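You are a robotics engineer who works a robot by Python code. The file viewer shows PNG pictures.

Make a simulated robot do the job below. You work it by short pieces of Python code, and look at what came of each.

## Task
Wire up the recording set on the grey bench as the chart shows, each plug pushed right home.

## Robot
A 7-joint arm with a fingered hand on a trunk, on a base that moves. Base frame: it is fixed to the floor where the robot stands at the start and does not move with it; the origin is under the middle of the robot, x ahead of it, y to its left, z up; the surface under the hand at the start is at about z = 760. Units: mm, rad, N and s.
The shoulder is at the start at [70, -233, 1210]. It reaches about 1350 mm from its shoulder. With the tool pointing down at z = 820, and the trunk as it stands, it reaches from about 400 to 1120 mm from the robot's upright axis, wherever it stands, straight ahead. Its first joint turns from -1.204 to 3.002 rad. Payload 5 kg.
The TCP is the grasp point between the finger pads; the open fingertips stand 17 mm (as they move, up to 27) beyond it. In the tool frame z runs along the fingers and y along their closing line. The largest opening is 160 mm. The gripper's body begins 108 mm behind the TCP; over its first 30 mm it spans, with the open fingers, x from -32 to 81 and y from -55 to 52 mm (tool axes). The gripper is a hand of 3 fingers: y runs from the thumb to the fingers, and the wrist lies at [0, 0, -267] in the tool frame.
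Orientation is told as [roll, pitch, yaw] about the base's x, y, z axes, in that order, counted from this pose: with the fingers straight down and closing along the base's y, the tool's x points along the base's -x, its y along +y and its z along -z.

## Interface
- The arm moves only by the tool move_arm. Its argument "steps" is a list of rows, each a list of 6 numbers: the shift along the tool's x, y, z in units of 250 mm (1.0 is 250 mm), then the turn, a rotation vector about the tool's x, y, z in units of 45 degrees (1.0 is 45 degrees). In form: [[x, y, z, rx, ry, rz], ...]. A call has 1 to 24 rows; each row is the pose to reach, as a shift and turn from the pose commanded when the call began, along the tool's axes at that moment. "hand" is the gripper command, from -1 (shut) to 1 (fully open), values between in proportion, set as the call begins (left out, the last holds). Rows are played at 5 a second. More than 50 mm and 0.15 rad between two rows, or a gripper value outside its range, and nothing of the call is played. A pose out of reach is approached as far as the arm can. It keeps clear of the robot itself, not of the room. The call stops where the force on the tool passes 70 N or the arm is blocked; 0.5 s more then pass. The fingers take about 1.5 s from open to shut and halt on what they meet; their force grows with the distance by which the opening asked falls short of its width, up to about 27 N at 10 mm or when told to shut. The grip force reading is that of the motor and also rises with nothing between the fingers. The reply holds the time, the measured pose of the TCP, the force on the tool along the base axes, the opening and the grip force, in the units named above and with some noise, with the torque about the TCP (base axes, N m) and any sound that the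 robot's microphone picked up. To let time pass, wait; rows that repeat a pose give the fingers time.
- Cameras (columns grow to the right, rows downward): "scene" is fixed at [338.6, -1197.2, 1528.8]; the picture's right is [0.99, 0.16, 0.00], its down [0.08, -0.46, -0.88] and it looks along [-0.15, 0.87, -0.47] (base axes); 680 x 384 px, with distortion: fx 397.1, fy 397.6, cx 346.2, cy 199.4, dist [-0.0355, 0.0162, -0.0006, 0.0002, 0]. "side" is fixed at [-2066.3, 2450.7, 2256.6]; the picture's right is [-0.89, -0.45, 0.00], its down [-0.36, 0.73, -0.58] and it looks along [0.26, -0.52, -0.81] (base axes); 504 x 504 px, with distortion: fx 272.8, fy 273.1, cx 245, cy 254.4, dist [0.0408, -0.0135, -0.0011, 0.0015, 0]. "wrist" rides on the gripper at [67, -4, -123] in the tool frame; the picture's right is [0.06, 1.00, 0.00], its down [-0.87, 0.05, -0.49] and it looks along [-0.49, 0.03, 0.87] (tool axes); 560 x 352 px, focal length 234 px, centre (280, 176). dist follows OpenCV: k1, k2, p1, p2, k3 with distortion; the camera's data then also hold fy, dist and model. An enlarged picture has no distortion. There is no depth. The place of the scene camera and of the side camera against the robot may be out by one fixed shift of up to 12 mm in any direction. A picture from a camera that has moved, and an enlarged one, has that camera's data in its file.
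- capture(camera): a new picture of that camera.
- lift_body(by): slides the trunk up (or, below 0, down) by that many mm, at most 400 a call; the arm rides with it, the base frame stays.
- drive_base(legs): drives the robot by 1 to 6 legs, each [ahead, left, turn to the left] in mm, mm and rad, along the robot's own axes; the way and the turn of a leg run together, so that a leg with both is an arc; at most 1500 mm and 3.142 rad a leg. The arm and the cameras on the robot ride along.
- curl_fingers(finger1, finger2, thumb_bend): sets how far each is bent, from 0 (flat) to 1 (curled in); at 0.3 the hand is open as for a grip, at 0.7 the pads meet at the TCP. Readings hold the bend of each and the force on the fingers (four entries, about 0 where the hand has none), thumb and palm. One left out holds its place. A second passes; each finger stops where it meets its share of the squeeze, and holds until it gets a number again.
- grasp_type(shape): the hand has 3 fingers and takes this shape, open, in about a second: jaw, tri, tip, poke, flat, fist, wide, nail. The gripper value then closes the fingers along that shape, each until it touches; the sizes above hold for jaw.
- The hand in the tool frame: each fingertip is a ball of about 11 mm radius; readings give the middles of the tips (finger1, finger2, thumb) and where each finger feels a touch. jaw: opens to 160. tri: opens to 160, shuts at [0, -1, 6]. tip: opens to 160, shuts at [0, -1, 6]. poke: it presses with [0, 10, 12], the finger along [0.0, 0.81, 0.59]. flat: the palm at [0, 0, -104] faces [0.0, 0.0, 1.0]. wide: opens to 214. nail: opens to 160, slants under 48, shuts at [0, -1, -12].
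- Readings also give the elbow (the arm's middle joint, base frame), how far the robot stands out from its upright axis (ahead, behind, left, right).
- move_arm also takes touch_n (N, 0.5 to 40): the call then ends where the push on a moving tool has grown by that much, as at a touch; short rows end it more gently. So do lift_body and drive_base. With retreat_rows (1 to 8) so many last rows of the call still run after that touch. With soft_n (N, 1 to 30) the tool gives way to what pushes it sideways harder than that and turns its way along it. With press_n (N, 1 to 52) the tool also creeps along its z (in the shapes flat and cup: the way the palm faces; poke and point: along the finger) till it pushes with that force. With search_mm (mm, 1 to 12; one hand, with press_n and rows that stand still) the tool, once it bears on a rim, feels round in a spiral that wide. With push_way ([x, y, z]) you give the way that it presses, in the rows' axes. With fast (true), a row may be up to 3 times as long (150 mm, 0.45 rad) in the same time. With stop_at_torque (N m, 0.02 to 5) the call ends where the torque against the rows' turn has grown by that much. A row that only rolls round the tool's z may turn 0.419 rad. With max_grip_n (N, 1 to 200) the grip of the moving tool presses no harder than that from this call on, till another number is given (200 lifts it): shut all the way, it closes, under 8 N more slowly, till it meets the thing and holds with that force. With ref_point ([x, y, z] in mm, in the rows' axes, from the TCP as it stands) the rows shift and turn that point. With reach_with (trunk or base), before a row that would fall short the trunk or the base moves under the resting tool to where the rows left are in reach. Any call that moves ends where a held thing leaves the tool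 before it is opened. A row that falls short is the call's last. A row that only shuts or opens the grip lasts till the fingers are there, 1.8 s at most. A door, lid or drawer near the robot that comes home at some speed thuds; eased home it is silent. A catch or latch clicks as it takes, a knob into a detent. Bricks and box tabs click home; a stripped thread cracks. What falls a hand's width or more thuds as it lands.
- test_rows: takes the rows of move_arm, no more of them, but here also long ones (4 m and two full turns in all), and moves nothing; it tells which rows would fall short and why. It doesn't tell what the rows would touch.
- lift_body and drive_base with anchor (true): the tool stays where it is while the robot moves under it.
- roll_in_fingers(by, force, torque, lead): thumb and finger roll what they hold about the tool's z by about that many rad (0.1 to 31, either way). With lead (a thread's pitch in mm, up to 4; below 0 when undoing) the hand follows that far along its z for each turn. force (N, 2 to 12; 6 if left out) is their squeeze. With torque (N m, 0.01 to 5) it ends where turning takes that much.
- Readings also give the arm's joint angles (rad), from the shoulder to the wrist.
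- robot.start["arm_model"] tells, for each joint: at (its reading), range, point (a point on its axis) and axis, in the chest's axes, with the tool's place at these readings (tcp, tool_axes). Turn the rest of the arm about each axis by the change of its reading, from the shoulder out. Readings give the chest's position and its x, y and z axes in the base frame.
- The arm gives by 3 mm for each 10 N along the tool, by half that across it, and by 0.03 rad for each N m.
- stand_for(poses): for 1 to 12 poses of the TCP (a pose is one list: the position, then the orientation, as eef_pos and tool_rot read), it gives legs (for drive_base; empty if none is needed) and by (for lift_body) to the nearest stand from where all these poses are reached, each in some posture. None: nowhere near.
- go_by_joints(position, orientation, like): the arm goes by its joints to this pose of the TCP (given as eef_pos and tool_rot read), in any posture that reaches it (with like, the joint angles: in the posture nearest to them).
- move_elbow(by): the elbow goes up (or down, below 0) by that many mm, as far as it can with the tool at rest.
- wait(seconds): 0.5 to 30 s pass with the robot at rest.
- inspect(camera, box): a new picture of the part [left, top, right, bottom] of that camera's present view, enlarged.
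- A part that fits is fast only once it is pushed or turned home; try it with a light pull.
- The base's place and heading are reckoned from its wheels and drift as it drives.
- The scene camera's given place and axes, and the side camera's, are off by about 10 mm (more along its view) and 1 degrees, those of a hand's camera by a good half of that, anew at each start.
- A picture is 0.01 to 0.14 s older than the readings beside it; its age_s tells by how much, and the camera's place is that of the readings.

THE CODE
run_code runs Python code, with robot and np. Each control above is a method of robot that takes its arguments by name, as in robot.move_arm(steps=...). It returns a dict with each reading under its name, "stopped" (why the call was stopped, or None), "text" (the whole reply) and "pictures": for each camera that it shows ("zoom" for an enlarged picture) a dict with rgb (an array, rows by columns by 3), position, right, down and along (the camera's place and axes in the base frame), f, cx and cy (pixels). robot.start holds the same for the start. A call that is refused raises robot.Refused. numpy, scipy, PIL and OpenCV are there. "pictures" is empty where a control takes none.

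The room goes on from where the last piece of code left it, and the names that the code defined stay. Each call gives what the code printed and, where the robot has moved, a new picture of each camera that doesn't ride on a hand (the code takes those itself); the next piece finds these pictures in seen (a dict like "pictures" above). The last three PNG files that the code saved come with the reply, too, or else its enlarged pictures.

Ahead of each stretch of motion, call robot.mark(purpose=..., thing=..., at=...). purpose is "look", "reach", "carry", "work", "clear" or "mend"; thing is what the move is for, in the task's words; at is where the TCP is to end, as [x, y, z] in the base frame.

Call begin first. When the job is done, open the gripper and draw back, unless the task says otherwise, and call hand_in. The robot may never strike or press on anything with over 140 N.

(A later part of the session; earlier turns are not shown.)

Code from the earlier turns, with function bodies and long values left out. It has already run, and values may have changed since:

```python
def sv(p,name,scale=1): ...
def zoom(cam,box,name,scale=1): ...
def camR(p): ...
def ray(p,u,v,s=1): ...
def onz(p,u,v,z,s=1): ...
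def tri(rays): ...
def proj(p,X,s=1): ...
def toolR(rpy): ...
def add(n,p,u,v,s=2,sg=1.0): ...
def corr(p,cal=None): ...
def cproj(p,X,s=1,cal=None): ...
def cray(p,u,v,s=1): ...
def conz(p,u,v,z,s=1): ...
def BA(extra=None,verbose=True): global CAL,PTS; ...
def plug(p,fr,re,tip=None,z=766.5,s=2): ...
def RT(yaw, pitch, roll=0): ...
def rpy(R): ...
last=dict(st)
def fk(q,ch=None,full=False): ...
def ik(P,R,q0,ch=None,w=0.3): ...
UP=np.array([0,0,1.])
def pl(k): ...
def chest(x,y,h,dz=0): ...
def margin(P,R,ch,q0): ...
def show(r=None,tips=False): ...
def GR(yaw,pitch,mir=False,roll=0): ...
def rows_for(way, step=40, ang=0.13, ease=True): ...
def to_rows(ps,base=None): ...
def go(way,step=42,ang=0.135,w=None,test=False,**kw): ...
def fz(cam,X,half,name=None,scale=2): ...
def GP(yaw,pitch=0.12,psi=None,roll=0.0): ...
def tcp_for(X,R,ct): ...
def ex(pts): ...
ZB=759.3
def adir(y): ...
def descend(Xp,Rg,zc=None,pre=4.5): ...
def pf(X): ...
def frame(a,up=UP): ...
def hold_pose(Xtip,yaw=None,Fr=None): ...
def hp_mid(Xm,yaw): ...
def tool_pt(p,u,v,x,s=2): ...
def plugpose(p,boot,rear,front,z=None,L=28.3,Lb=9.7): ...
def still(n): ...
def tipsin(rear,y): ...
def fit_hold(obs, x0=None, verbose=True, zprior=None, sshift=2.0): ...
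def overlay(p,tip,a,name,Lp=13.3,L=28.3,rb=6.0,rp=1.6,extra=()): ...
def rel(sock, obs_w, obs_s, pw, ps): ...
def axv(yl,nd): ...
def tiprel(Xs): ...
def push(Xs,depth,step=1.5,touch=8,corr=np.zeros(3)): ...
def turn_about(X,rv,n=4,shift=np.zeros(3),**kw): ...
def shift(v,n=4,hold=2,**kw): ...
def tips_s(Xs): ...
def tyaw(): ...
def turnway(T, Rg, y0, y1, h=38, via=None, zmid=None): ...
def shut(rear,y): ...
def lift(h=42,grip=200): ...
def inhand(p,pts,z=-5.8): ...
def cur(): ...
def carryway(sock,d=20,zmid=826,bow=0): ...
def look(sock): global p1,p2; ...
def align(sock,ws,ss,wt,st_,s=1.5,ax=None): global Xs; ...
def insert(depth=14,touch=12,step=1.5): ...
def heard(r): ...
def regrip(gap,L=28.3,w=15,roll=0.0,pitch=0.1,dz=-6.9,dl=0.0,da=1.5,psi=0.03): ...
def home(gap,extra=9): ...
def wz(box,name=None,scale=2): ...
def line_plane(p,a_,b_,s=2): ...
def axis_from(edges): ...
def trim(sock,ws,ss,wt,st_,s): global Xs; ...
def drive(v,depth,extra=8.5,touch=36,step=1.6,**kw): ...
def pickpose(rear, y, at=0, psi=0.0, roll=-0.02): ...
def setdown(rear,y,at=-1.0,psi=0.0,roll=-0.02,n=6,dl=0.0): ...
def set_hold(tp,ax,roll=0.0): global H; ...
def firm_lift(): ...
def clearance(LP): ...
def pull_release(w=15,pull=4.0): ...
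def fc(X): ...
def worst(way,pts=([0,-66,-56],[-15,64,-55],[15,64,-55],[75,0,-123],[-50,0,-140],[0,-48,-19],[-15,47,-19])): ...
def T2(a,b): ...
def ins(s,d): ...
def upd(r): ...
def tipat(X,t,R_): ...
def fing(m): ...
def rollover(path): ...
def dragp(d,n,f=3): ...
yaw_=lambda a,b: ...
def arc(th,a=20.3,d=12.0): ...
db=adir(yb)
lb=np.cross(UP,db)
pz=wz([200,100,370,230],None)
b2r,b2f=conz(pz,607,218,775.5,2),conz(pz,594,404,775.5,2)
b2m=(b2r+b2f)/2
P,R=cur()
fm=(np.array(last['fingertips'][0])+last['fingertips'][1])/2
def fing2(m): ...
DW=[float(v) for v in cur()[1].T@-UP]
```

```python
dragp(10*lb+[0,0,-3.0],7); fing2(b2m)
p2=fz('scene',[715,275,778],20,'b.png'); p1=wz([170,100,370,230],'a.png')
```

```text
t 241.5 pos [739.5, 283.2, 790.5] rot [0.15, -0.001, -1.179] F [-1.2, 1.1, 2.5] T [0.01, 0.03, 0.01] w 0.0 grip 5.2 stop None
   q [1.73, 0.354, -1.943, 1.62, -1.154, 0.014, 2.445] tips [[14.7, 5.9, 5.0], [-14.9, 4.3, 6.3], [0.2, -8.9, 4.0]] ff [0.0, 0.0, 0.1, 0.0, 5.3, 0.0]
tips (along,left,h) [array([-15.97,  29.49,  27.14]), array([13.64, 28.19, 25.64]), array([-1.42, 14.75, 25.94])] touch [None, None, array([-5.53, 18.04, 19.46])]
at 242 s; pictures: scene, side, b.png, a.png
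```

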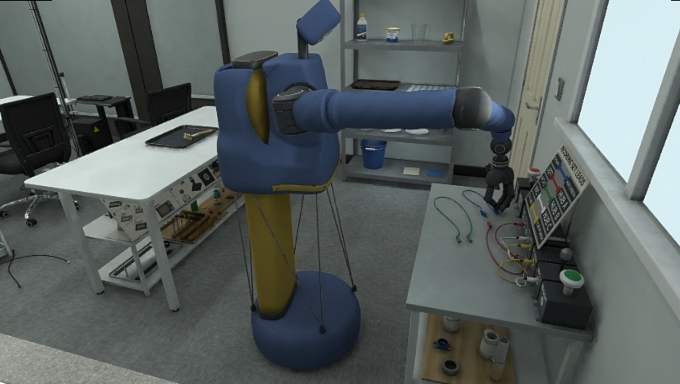

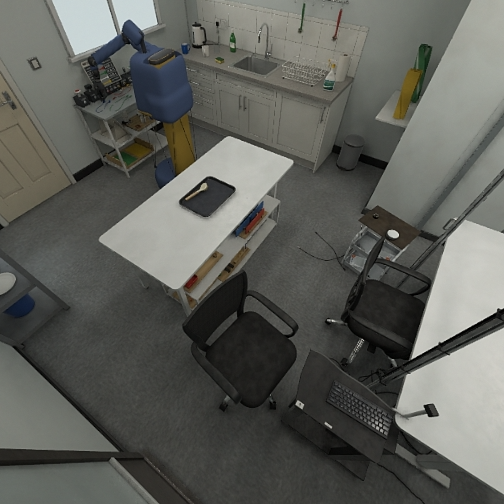

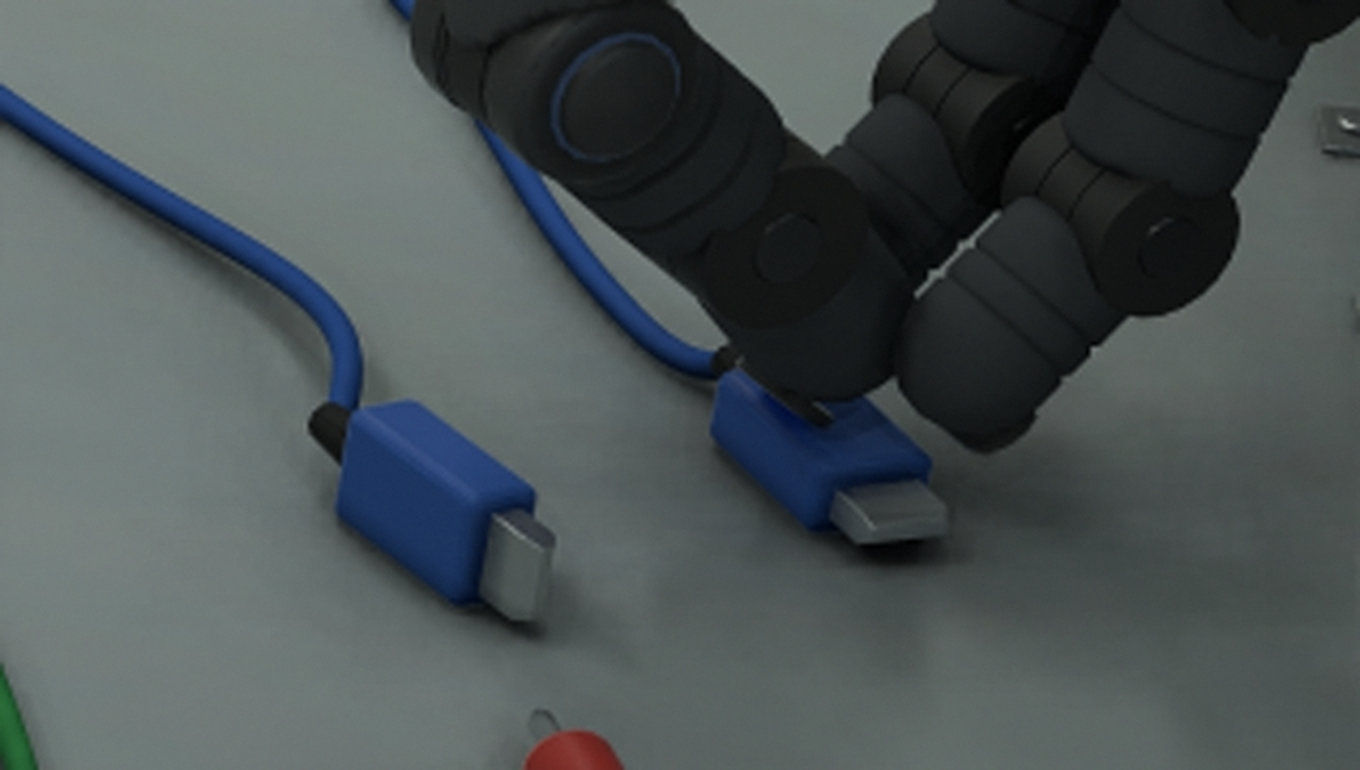

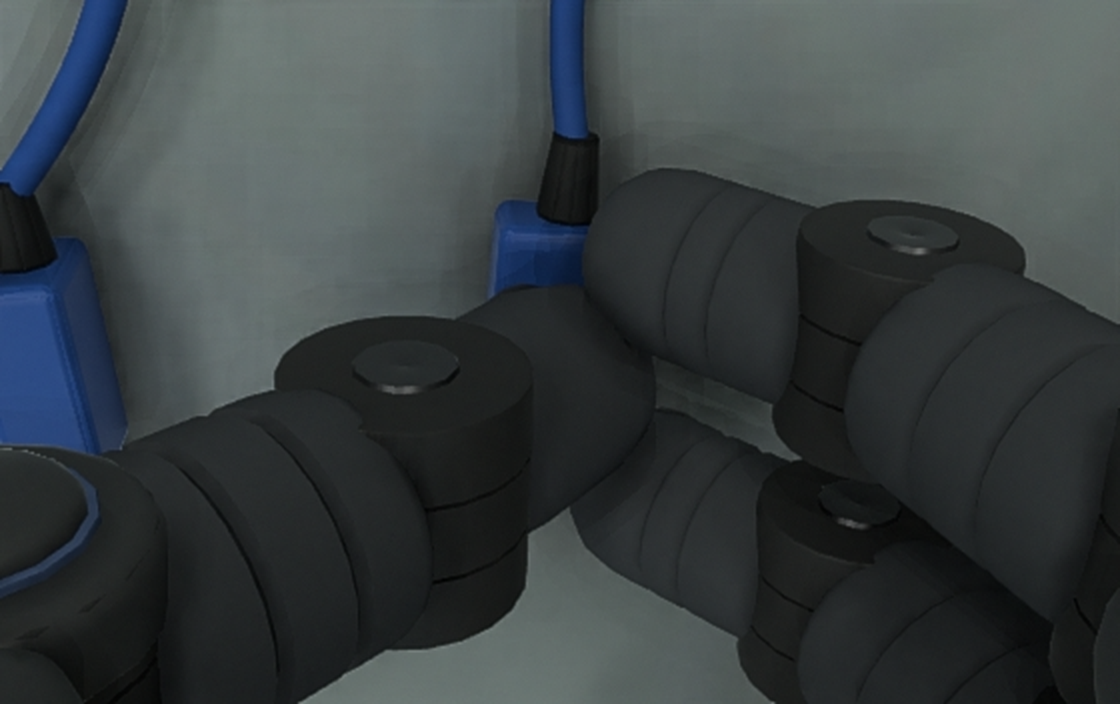

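```python
b1r,b1f=conz(p2,382,408,775.5,2),conz(p2,505,500,775.5,2); b1m=(b1r+b1f)/2-[2,0,0]; b1m[2]=ZB; print(b1m,yaw_(b1r,b1f))
P,R=cur(); th=np.array(last['fingertips'][2]); Rk=GP(np.radians(-65),0,psi=0,roll=-0.03)
Tk=tipat(b1m+[0,0,37],th,Rk)[0]
go([(P+[0,0,3],R)],step=1.5)
go([(P+[0,0,12]-6*lb,R),(Tk,Rk)],step=16)
p2=fz('scene',[705,272,778],22,'b.png'); p1=wz([200,90,400,230],'a.png')
```

```text
[678.21 257.48 759.3 ] -63.1921453426761
t 242.5 pos [740.1, 282.5, 791.6] rot [0.15, -0.003, -1.181] F [0.0, -0.8, 0.0] T [0.0, -0.01, 0.0] w 0.0 grip 4.5 stop None
   q [1.733, 0.356, -1.941, 1.623, -1.157, 0.014, 2.447] tips [[14.7, 5.9, 5.0], [-14.9, 4.3, 6.3], [0.2, -8.9, 4.0]] ff [0.0, 0.1, 0.0, 0.0, 0.0, 0.1]
t 243.8 pos [689.6, 258.3, 801.4] rot [-0.022, -0.001, -1.133] F [-1.2, -1.0, 0.5] T [0.06, 0.04, 0.01] w 0.0 grip 4.8 stop None
   q [1.798, 0.34, -2.009, 1.651, -1.21, 0.194, 2.431] tips [[14.7, 5.9, 5.0], [-14.9, 4.3, 6.3], [0.2, -8.9, 4.0]] ff [0.0, 0.1, 0.0, 0.0, 0.0, 0.0]
at 244 s; pictures: scene, side, b.png, a.png
```

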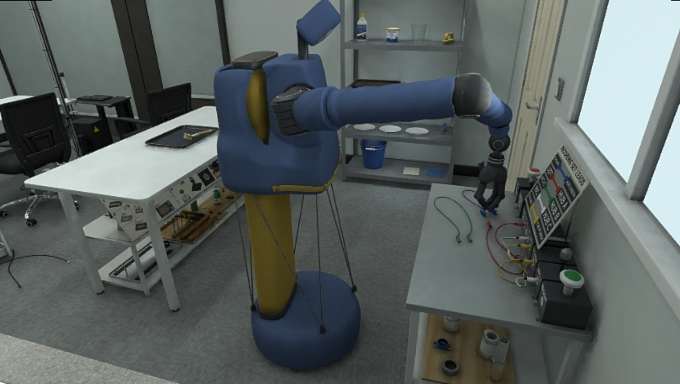

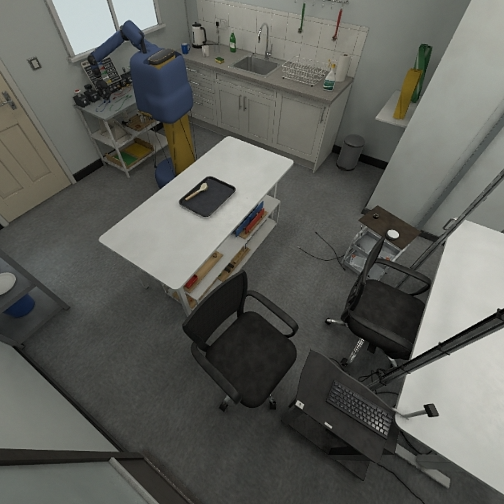

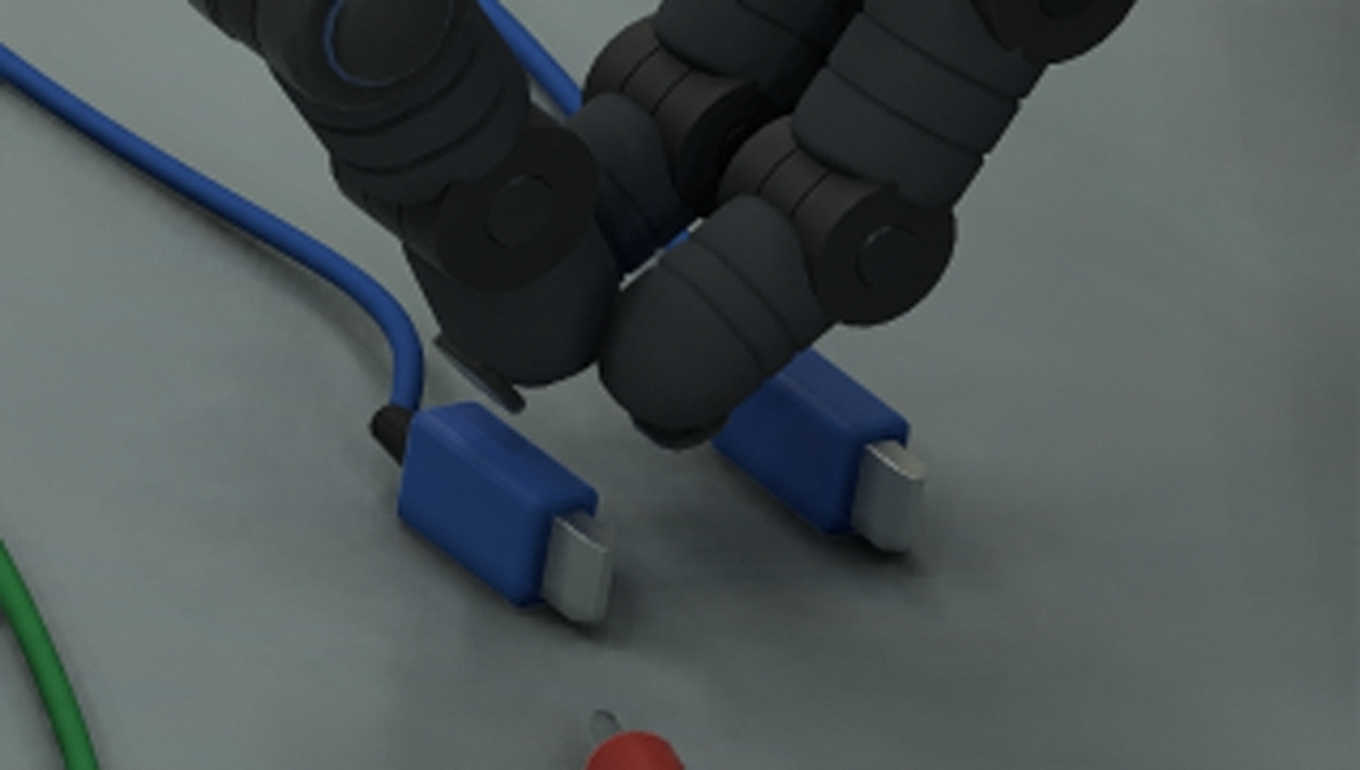

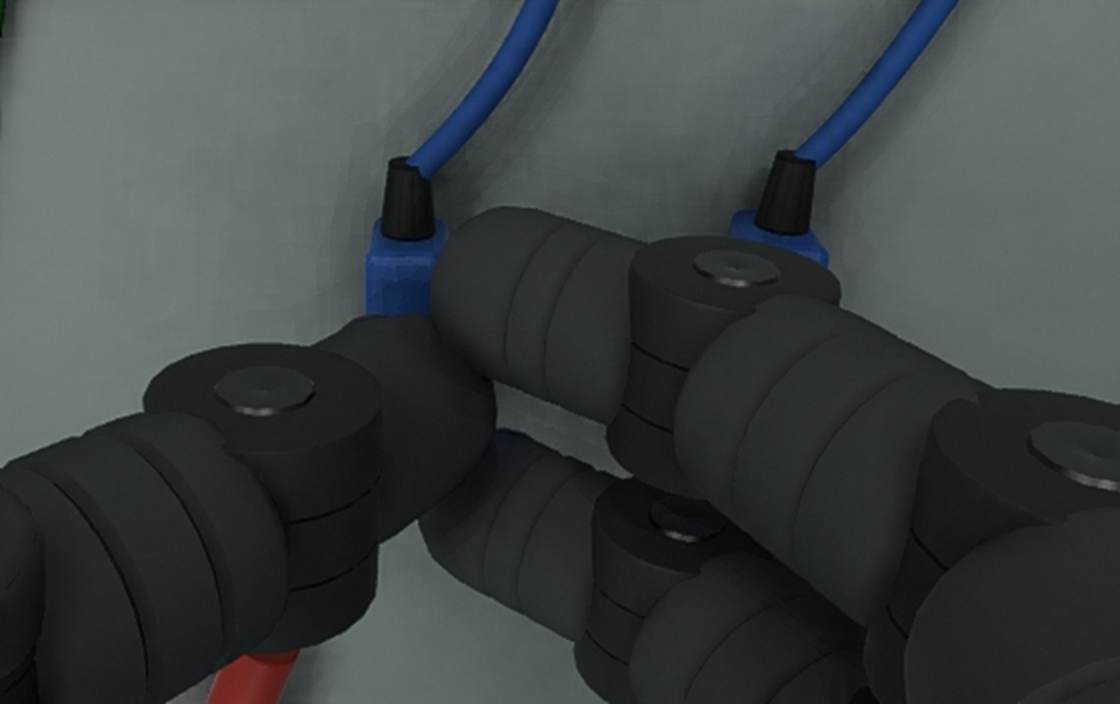

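```python
yb=np.radians(-64); db=adir(yb); lb=np.cross(UP,db)
b1r=conz(p1,402,257,775.5,2); b1m=b1r+13.5*db; b1m[2]=ZB; b2r=conz(p1,785,258,775.5,2); b2m=b2r+13.5*db; b2m[2]=ZB; print(b1m,b2m,(b2m-b1m)@lb,(b2m-b1m)@db)
Rj=GP(yb,0,psi=0,roll=0.13); fm=(np.array(last['fingertips'][0])+last['fingertips'][1])/2
go([tipat(b1m-1.0*lb+[0,0,33.5],fm,Rj),tipat(b1m-2.0*lb+[0,0,30],fm,Rj)],step=6,ang=0.06); fing2(b1m)
DW=[float(v) for v in cur()[1].T@-UP]
P,R=cur()
ps=[(P,R)]*3+[(P+d*lb+[0,0,h],R) for d,h in [(2,0),(4,0),(6,0),(8,0),(10,0),(12,0),(14,0),(16,-0.1),(18,-0.4),(20,-0.8)]]
upd(robot.move_arm(steps=to_rows(ps),press_n=3,push_way=DW)); show(); fing2(b1m)
p2=fz('scene',[705,272,778],22,'b.png'); p1=wz([200,90,400,230],'a.png')
```

```text
[680.34 255.06 759.3 ] [725.14 279.9  759.3 ] 51.15821520738266 -2.6878095775882844
t 245.1 pos [673.7, 246.8, 794.2] rot [0.122, 0.0, -1.121] F [0.3, 0.7, 2.1] T [-0.03, -0.01, -0.02] w 0.0 grip 5.2 stop None
   q [1.794, 0.429, -2.011, 1.808, -1.117, 0.017, 2.484] tips [[15.1, 4.2, 5.0], [-14.4, 3.6, 5.8], [0.2, -8.9, 4.0]] ff [0.1, 0.0, 0.0, 0.1, 0.0, 0.1]
tips (along,left,h) [array([-15.55,  -4.43,  30.53]), array([13.95, -5.04, 29.66]), array([ -0.7 , -17.61,  29.93])] touch []
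t 248.0 pos [692.1, 256.5, 794.3] rot [0.119, 0.001, -1.126] F [0.3, 0.0, 5.0] T [-0.03, -0.01, 0.0] w 0.0 grip 5.0 stop None
   q [1.785, 0.407, -2.004, 1.754, -1.121, 0.035, 2.461] tips [[15.1, 4.2, 5.0], [-14.4, 3.6, 5.8], [0.0, -8.2, 3.1]] ff [0.0, 0.0, 0.0, 0.0, 7.1, 0.0]
tips (along,left,h) [array([-16.32,  15.62,  30.5 ]), array([13.17, 14.88, 29.58]), array([-1.32,  2.96, 30.89])] touch [None, None, array([-1.29,  8.71, 25.74])]
at 248 s; pictures: scene, side, b.png, a.png
```

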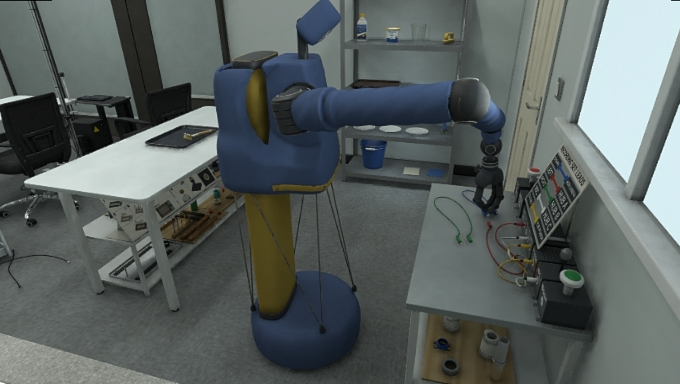

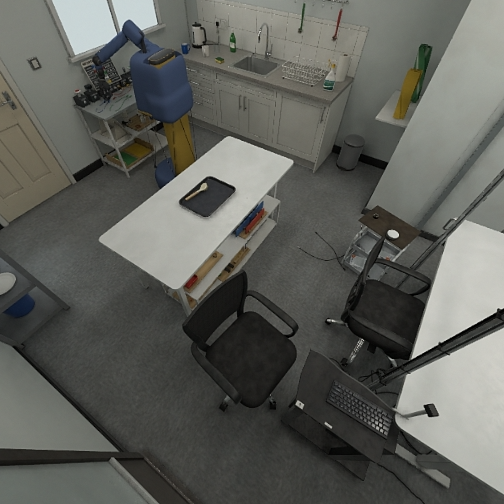

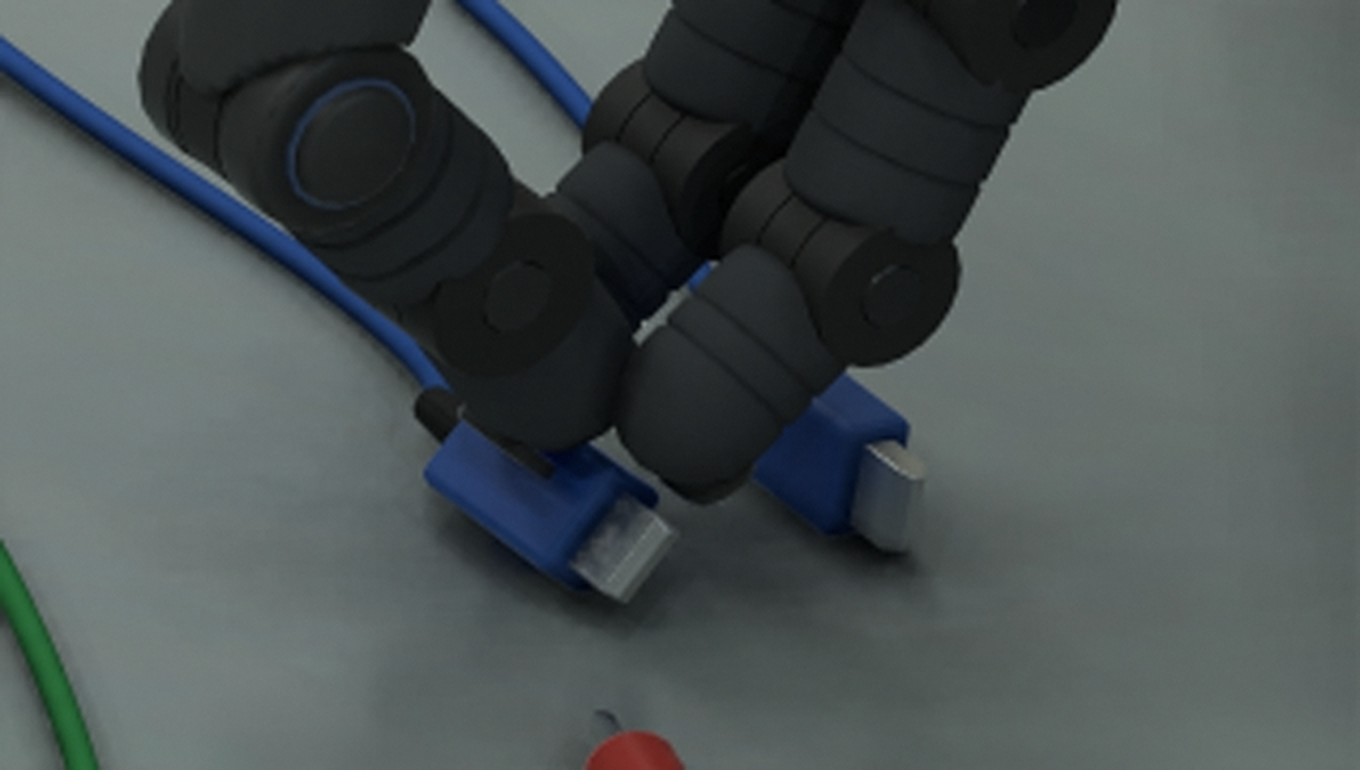

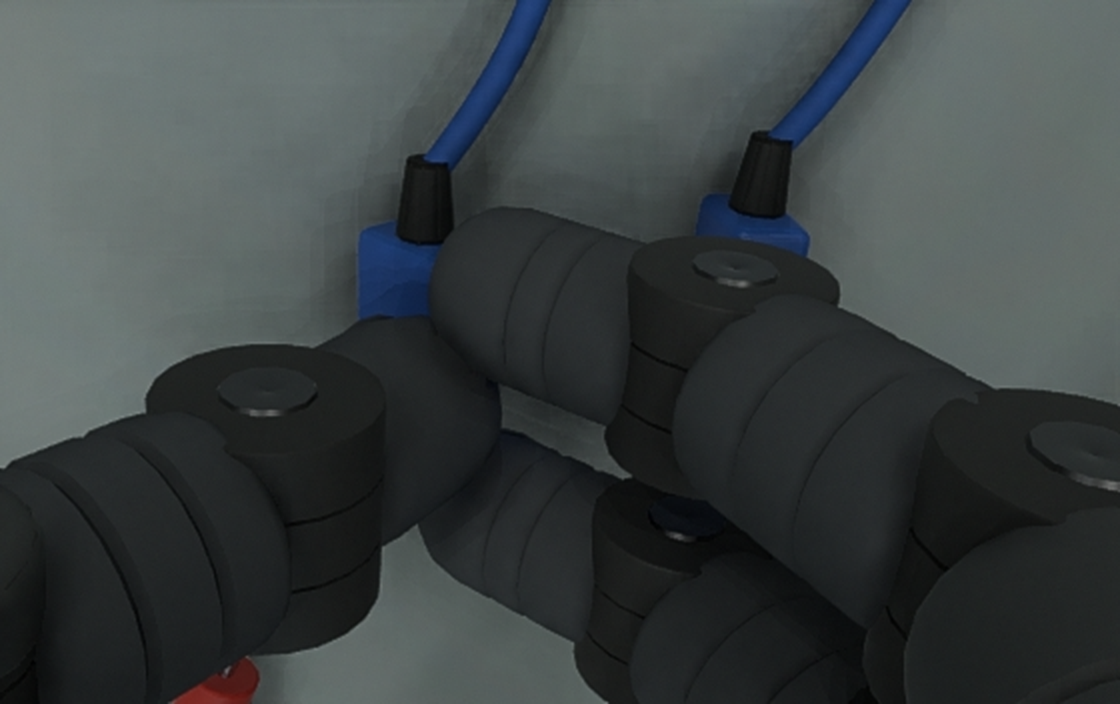

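```python
dragp(13*lb+[0,0,-3.4],8); fing2(b1m)
p2=fz('scene',[715,275,778],26,'a.png')
P,R=cur(); th=np.array(last['fingertips'][2]); h0=(P+R@th)[2]-ZB; print(h0)
if h0<27.5:
    ps=[tipat(b1m+u*lb+[0,0,h],th,R) for u,h in [(19,27),(23,27),(27,25.7),(31,22.5),(36,21),(42,21),(48,21),(54,21),(60,21)]]
    r=upd(robot.move_arm(steps=to_rows(ps),touch_n=8)); show(); fing2(b1m)
    p2=fz('scene',[715,275,778],26,'b.png'); p1=wz([140,80,400,230],'c.png')
```

```text
t 250.1 pos [702.9, 262.4, 790.4] rot [0.117, 0.002, -1.121] F [-0.6, 0.1, 2.2] T [0.04, 0.05, 0.01] w 0.0 grip 4.9 stop None
   q [1.777, 0.391, -2.002, 1.719, -1.121, 0.042, 2.442] tips [[15.8, 3.4, 6.3], [-14.4, 3.6, 5.8], [0.1, -9.1, 4.2]] ff [0.0, 0.0, 0.0, 0.0, 5.6, 0.0]
tips (along,left,h) [array([-17.03,  27.71,  25.16]), array([13.17, 27.73, 25.65]), array([-1.38, 14.99, 25.77])] touch [None, None, array([-4.87, 19.11, 19.11])]
25.768312602472975
t 252.5 pos [742.8, 282.1, 784.3] rot [0.121, 0.0, -1.122] F [0.3, -0.4, 0.5] T [0.02, -0.01, 0.01] w 0.0 grip 4.9 stop None
   q [1.758, 0.332, -2.005, 1.592, -1.112, 0.077, 2.388] tips [[15.8, 3.4, 6.3], [-14.4, 3.6, 5.8], [0.2, -8.3, 4.7]] ff [0.1, 0.0, 0.1, 0.0, 0.0, 0.1]
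tips (along,left,h) [array([-17.01,  72.1 ,  19.02]), array([13.19, 72.1 , 19.56]), array([-1.46, 60.22, 19.22])] touch []
at 253 s; pictures: scene, side, a.png, b.png, c.png
```

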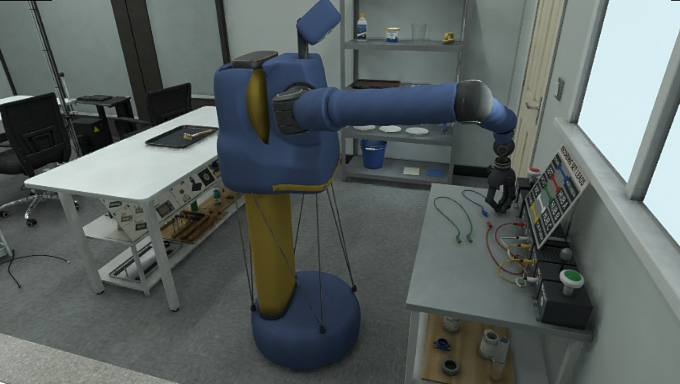

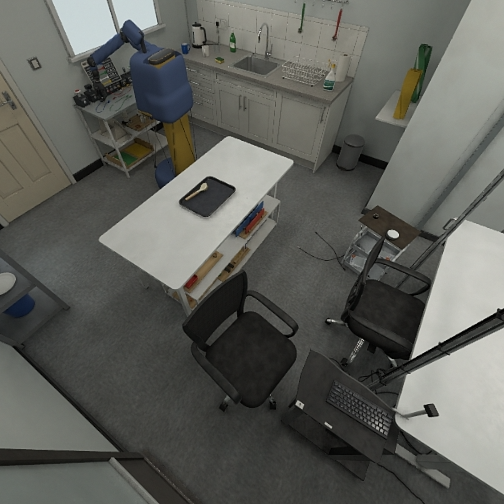

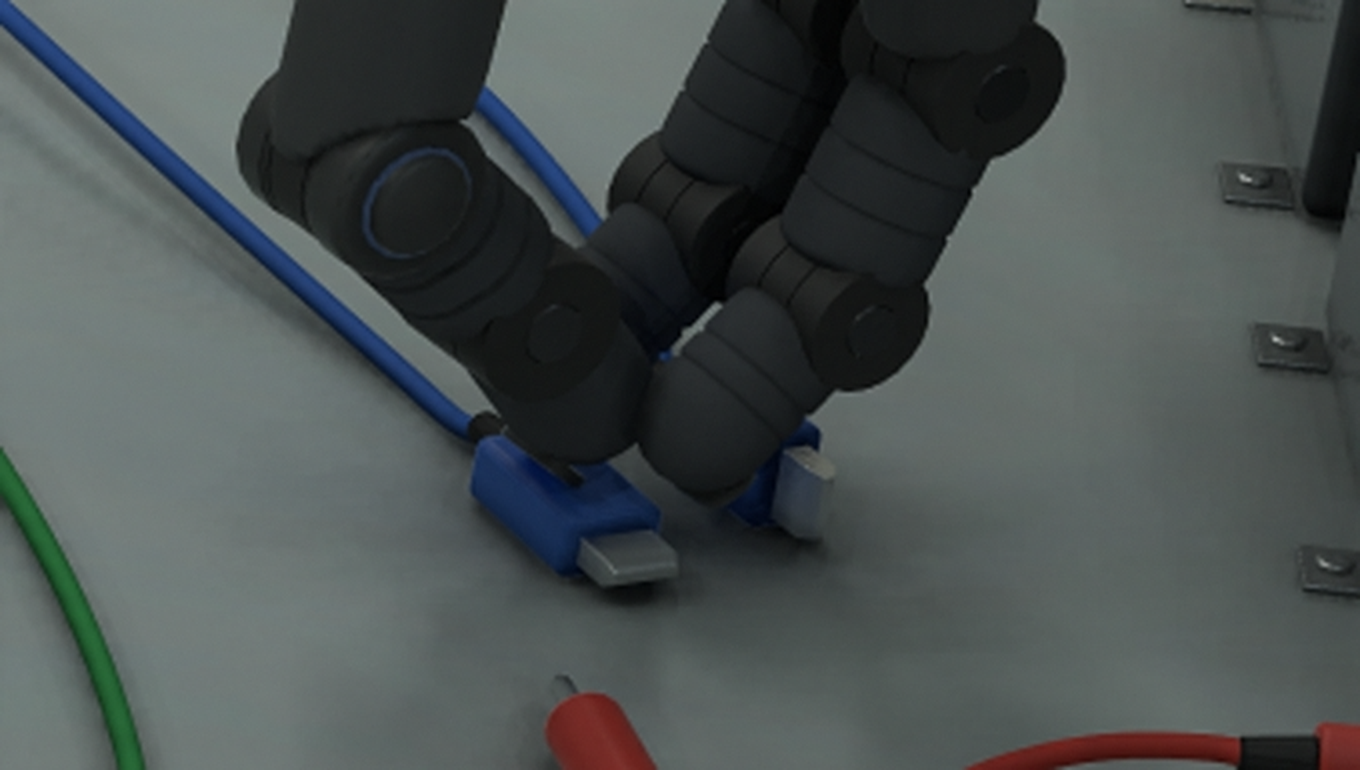

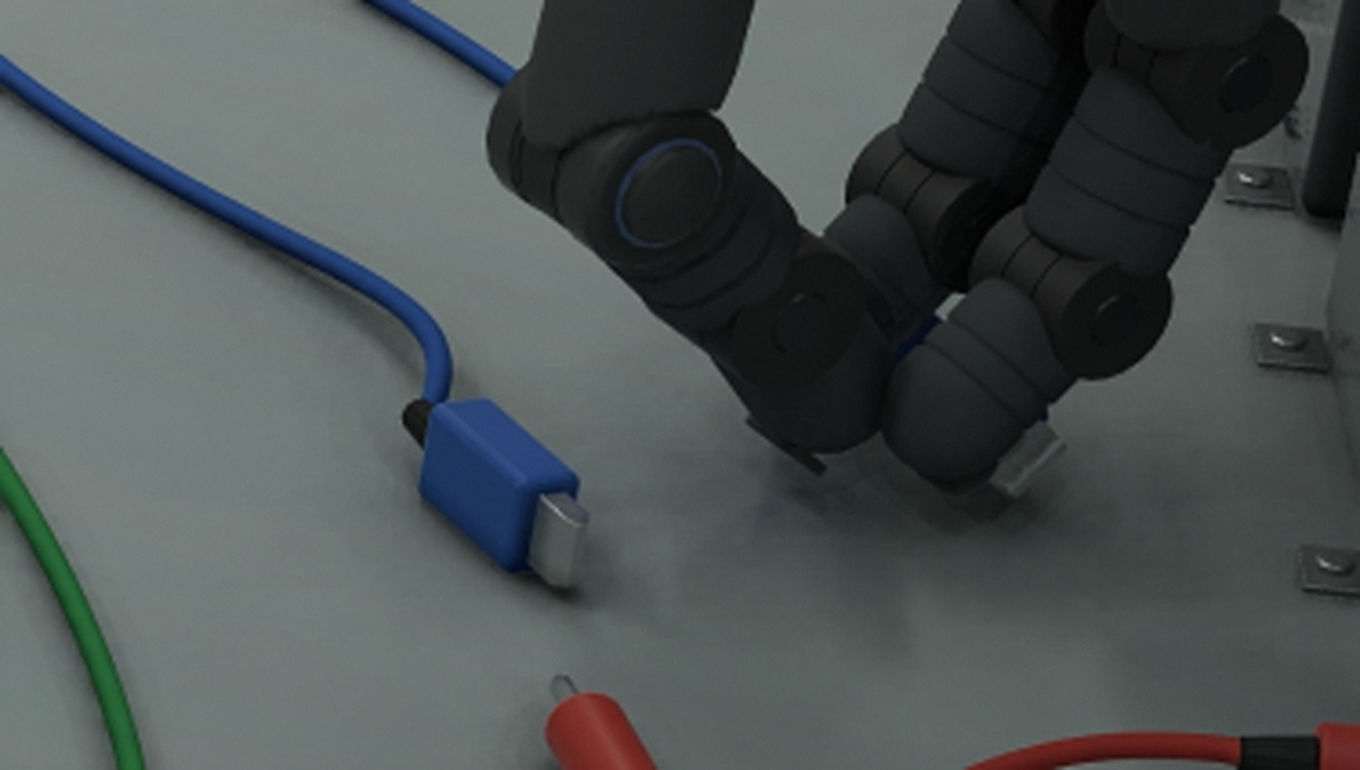

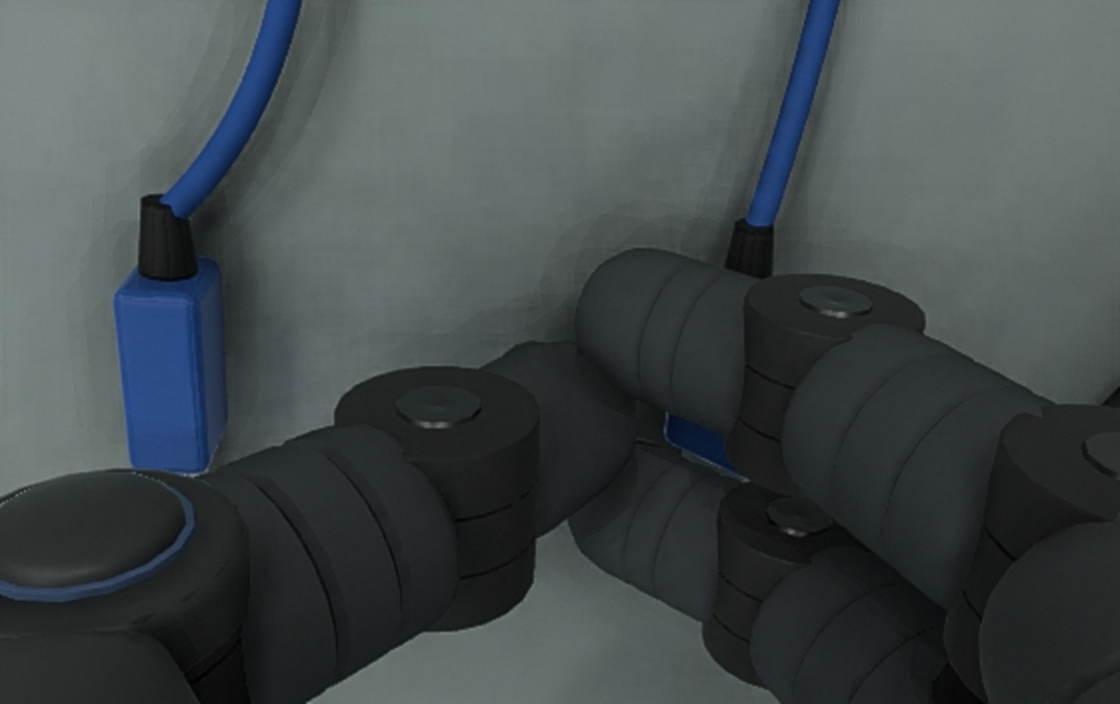

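```python
b1r,b1f=conz(p1,157,298,775.5,2),conz(p1,163,468,775.5,2); b1m=(b1r+b1f)/2; b1m[2]=ZB; print(b1m,yaw_(b1r,b1f))
yb=np.radians(yaw_(b1r,b1f)); db=adir(yb); lb=np.cross(UP,db)
robot.mark(purpose='mend',thing='roll the blue plug flat and pinch it',at=list(b1m+[0,0,16]))
Rn=GP(yb,0,psi=0,roll=-0.08); P,R=cur()
go([(P-9*lb+[0,0,10],R),(b1m+22*lb+[0,0,45],Rn)],step=18)
upd(robot.grasp_type(shape='nail')); show()
P,R=cur(); Tn=b1m+4*lb+[0,0,26]
ps=[(P+(Tn-P)*np.array([s,s,max(0,s*2-1)]),Rn) for s in np.linspace(0,1,10)[1:]]
upd(robot.move_arm(steps=to_rows(ps),hand=2/80-1,max_grip_n=200)); show(); fing2(b1m)
p2=fz('scene',[690,260,785],18,'b.png'); p1=wz([215,110,345,220],'a.png')
```

```text
[683.83 261.5  759.3 ] -70.70500561456042
t 253.6 pos [708.7, 265.6, 805.6] rot [-0.076, 0.004, -1.229] F [-0.6, 0.1, 0.5] T [-0.01, 0.01, 0.01] w 0.0 grip 4.9 stop None
   q [1.773, 0.302, -1.986, 1.539, -1.269, 0.258, 2.456] tips [[15.8, 3.4, 6.3], [-14.4, 3.6, 5.8], [0.2, -8.3, 4.7]] ff [0.0, 0.0, 0.1, 0.0, 0.0, 0.1]
t 254.5 pos [708.4, 265.8, 805.2] rot [-0.077, 0.003, -1.231] F [-0.2, 0.5, -0.2] T [0.02, -0.02, -0.03] w 150.1 grip 0.0 stop None
   q [1.773, 0.3, -1.988, 1.539, -1.271, 0.258, 2.456] tips [[14.9, 84.2, 9.3], [-14.8, 84.2, 9.2], [0.2, -86.4, 6.7]] ff [0.2, 0.0, 0.0, 0.0, 0.1, 0.0]
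t 256.8 pos [688.5, 258.3, 785.6] rot [-0.079, 0.002, -1.237] F [-0.4, 0.2, 0.1] T [-0.02, 0.0, 0.0] w 107.5 grip 0.1 stop None
   q [1.759, 0.321, -1.998, 1.592, -1.248, 0.229, 2.494] tips [[14.9, 63.8, 7.0], [-14.6, 58.1, 6.0], [-0.2, -67.6, 5.5]] ff [0.0, 0.0, 0.1, 0.0, 0.1, 0.0]
tips (along,left,h) [array([-14.25,  65.64,  14.36]), array([15.24, 59.93, 15.78]), array([  0.42, -65.27,  26.34])] touch []
at 257 s; pictures: scene, side, b.png, a.png
```

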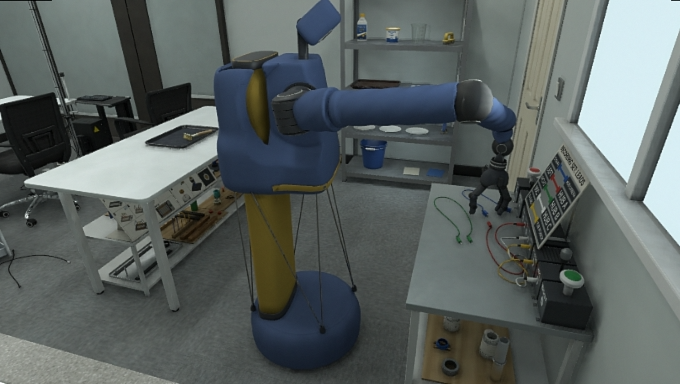

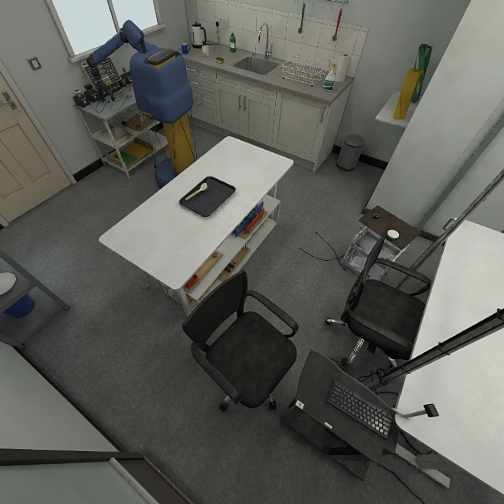

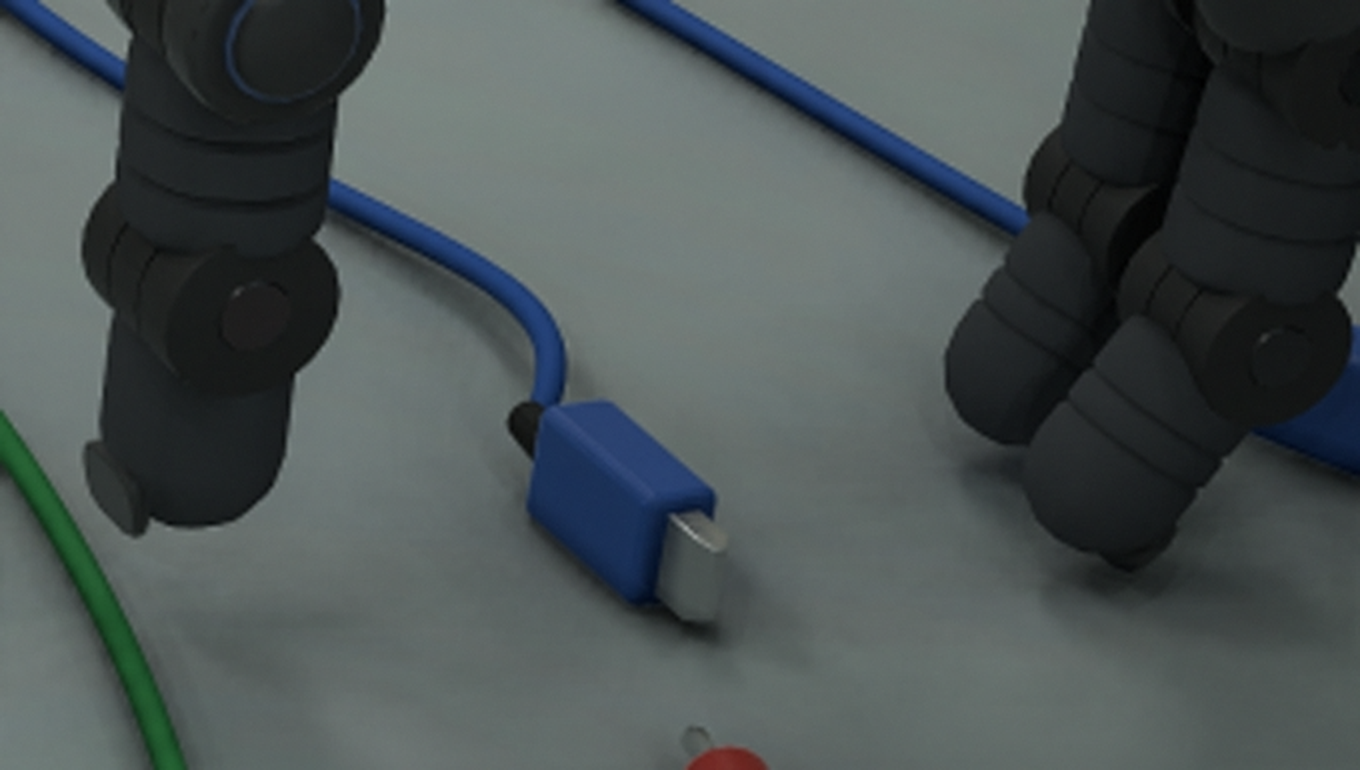

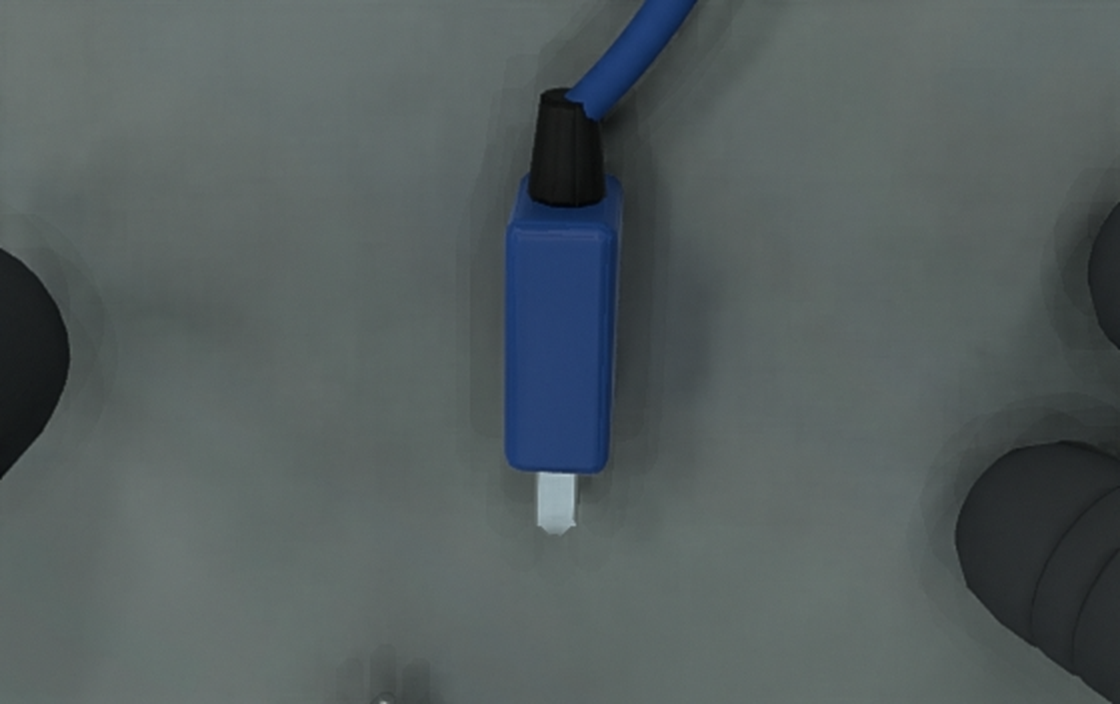

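```python
upd(robot.move_arm(steps=still(3),hand=2/80-1)); show(); fing2(b1m)
p2=fz('scene',[690,260,785],18,'b.png'); p1=wz([215,110,345,220],'a.png'); p3=fz('scene',[720,300,775],45,'c.png')
```

```text
t 260.5 pos [688.7, 258.2, 785.7] rot [-0.079, 0.002, -1.237] F [-0.4, -0.6, 0.5] T [0.01, 0.0, 0.02] w 2.0 grip 0.1 stop None
   q [1.759, 0.321, -1.998, 1.592, -1.248, 0.229, 2.494] tips [[14.8, 10.7, -12.1], [-14.8, 6.5, -12.5], [-0.2, -16.5, -13.1]] ff [0.1, 0.1, 0.0, 0.1, 0.0, 0.0]
tips (along,left,h) [array([-14.08,  14.36,  37.75]), array([15.5 , 10.1 , 38.44]), array([  0.83, -12.73,  40.9 ])] touch []
at 261 s; pictures: scene, side, b.png, a.png, c.png
```

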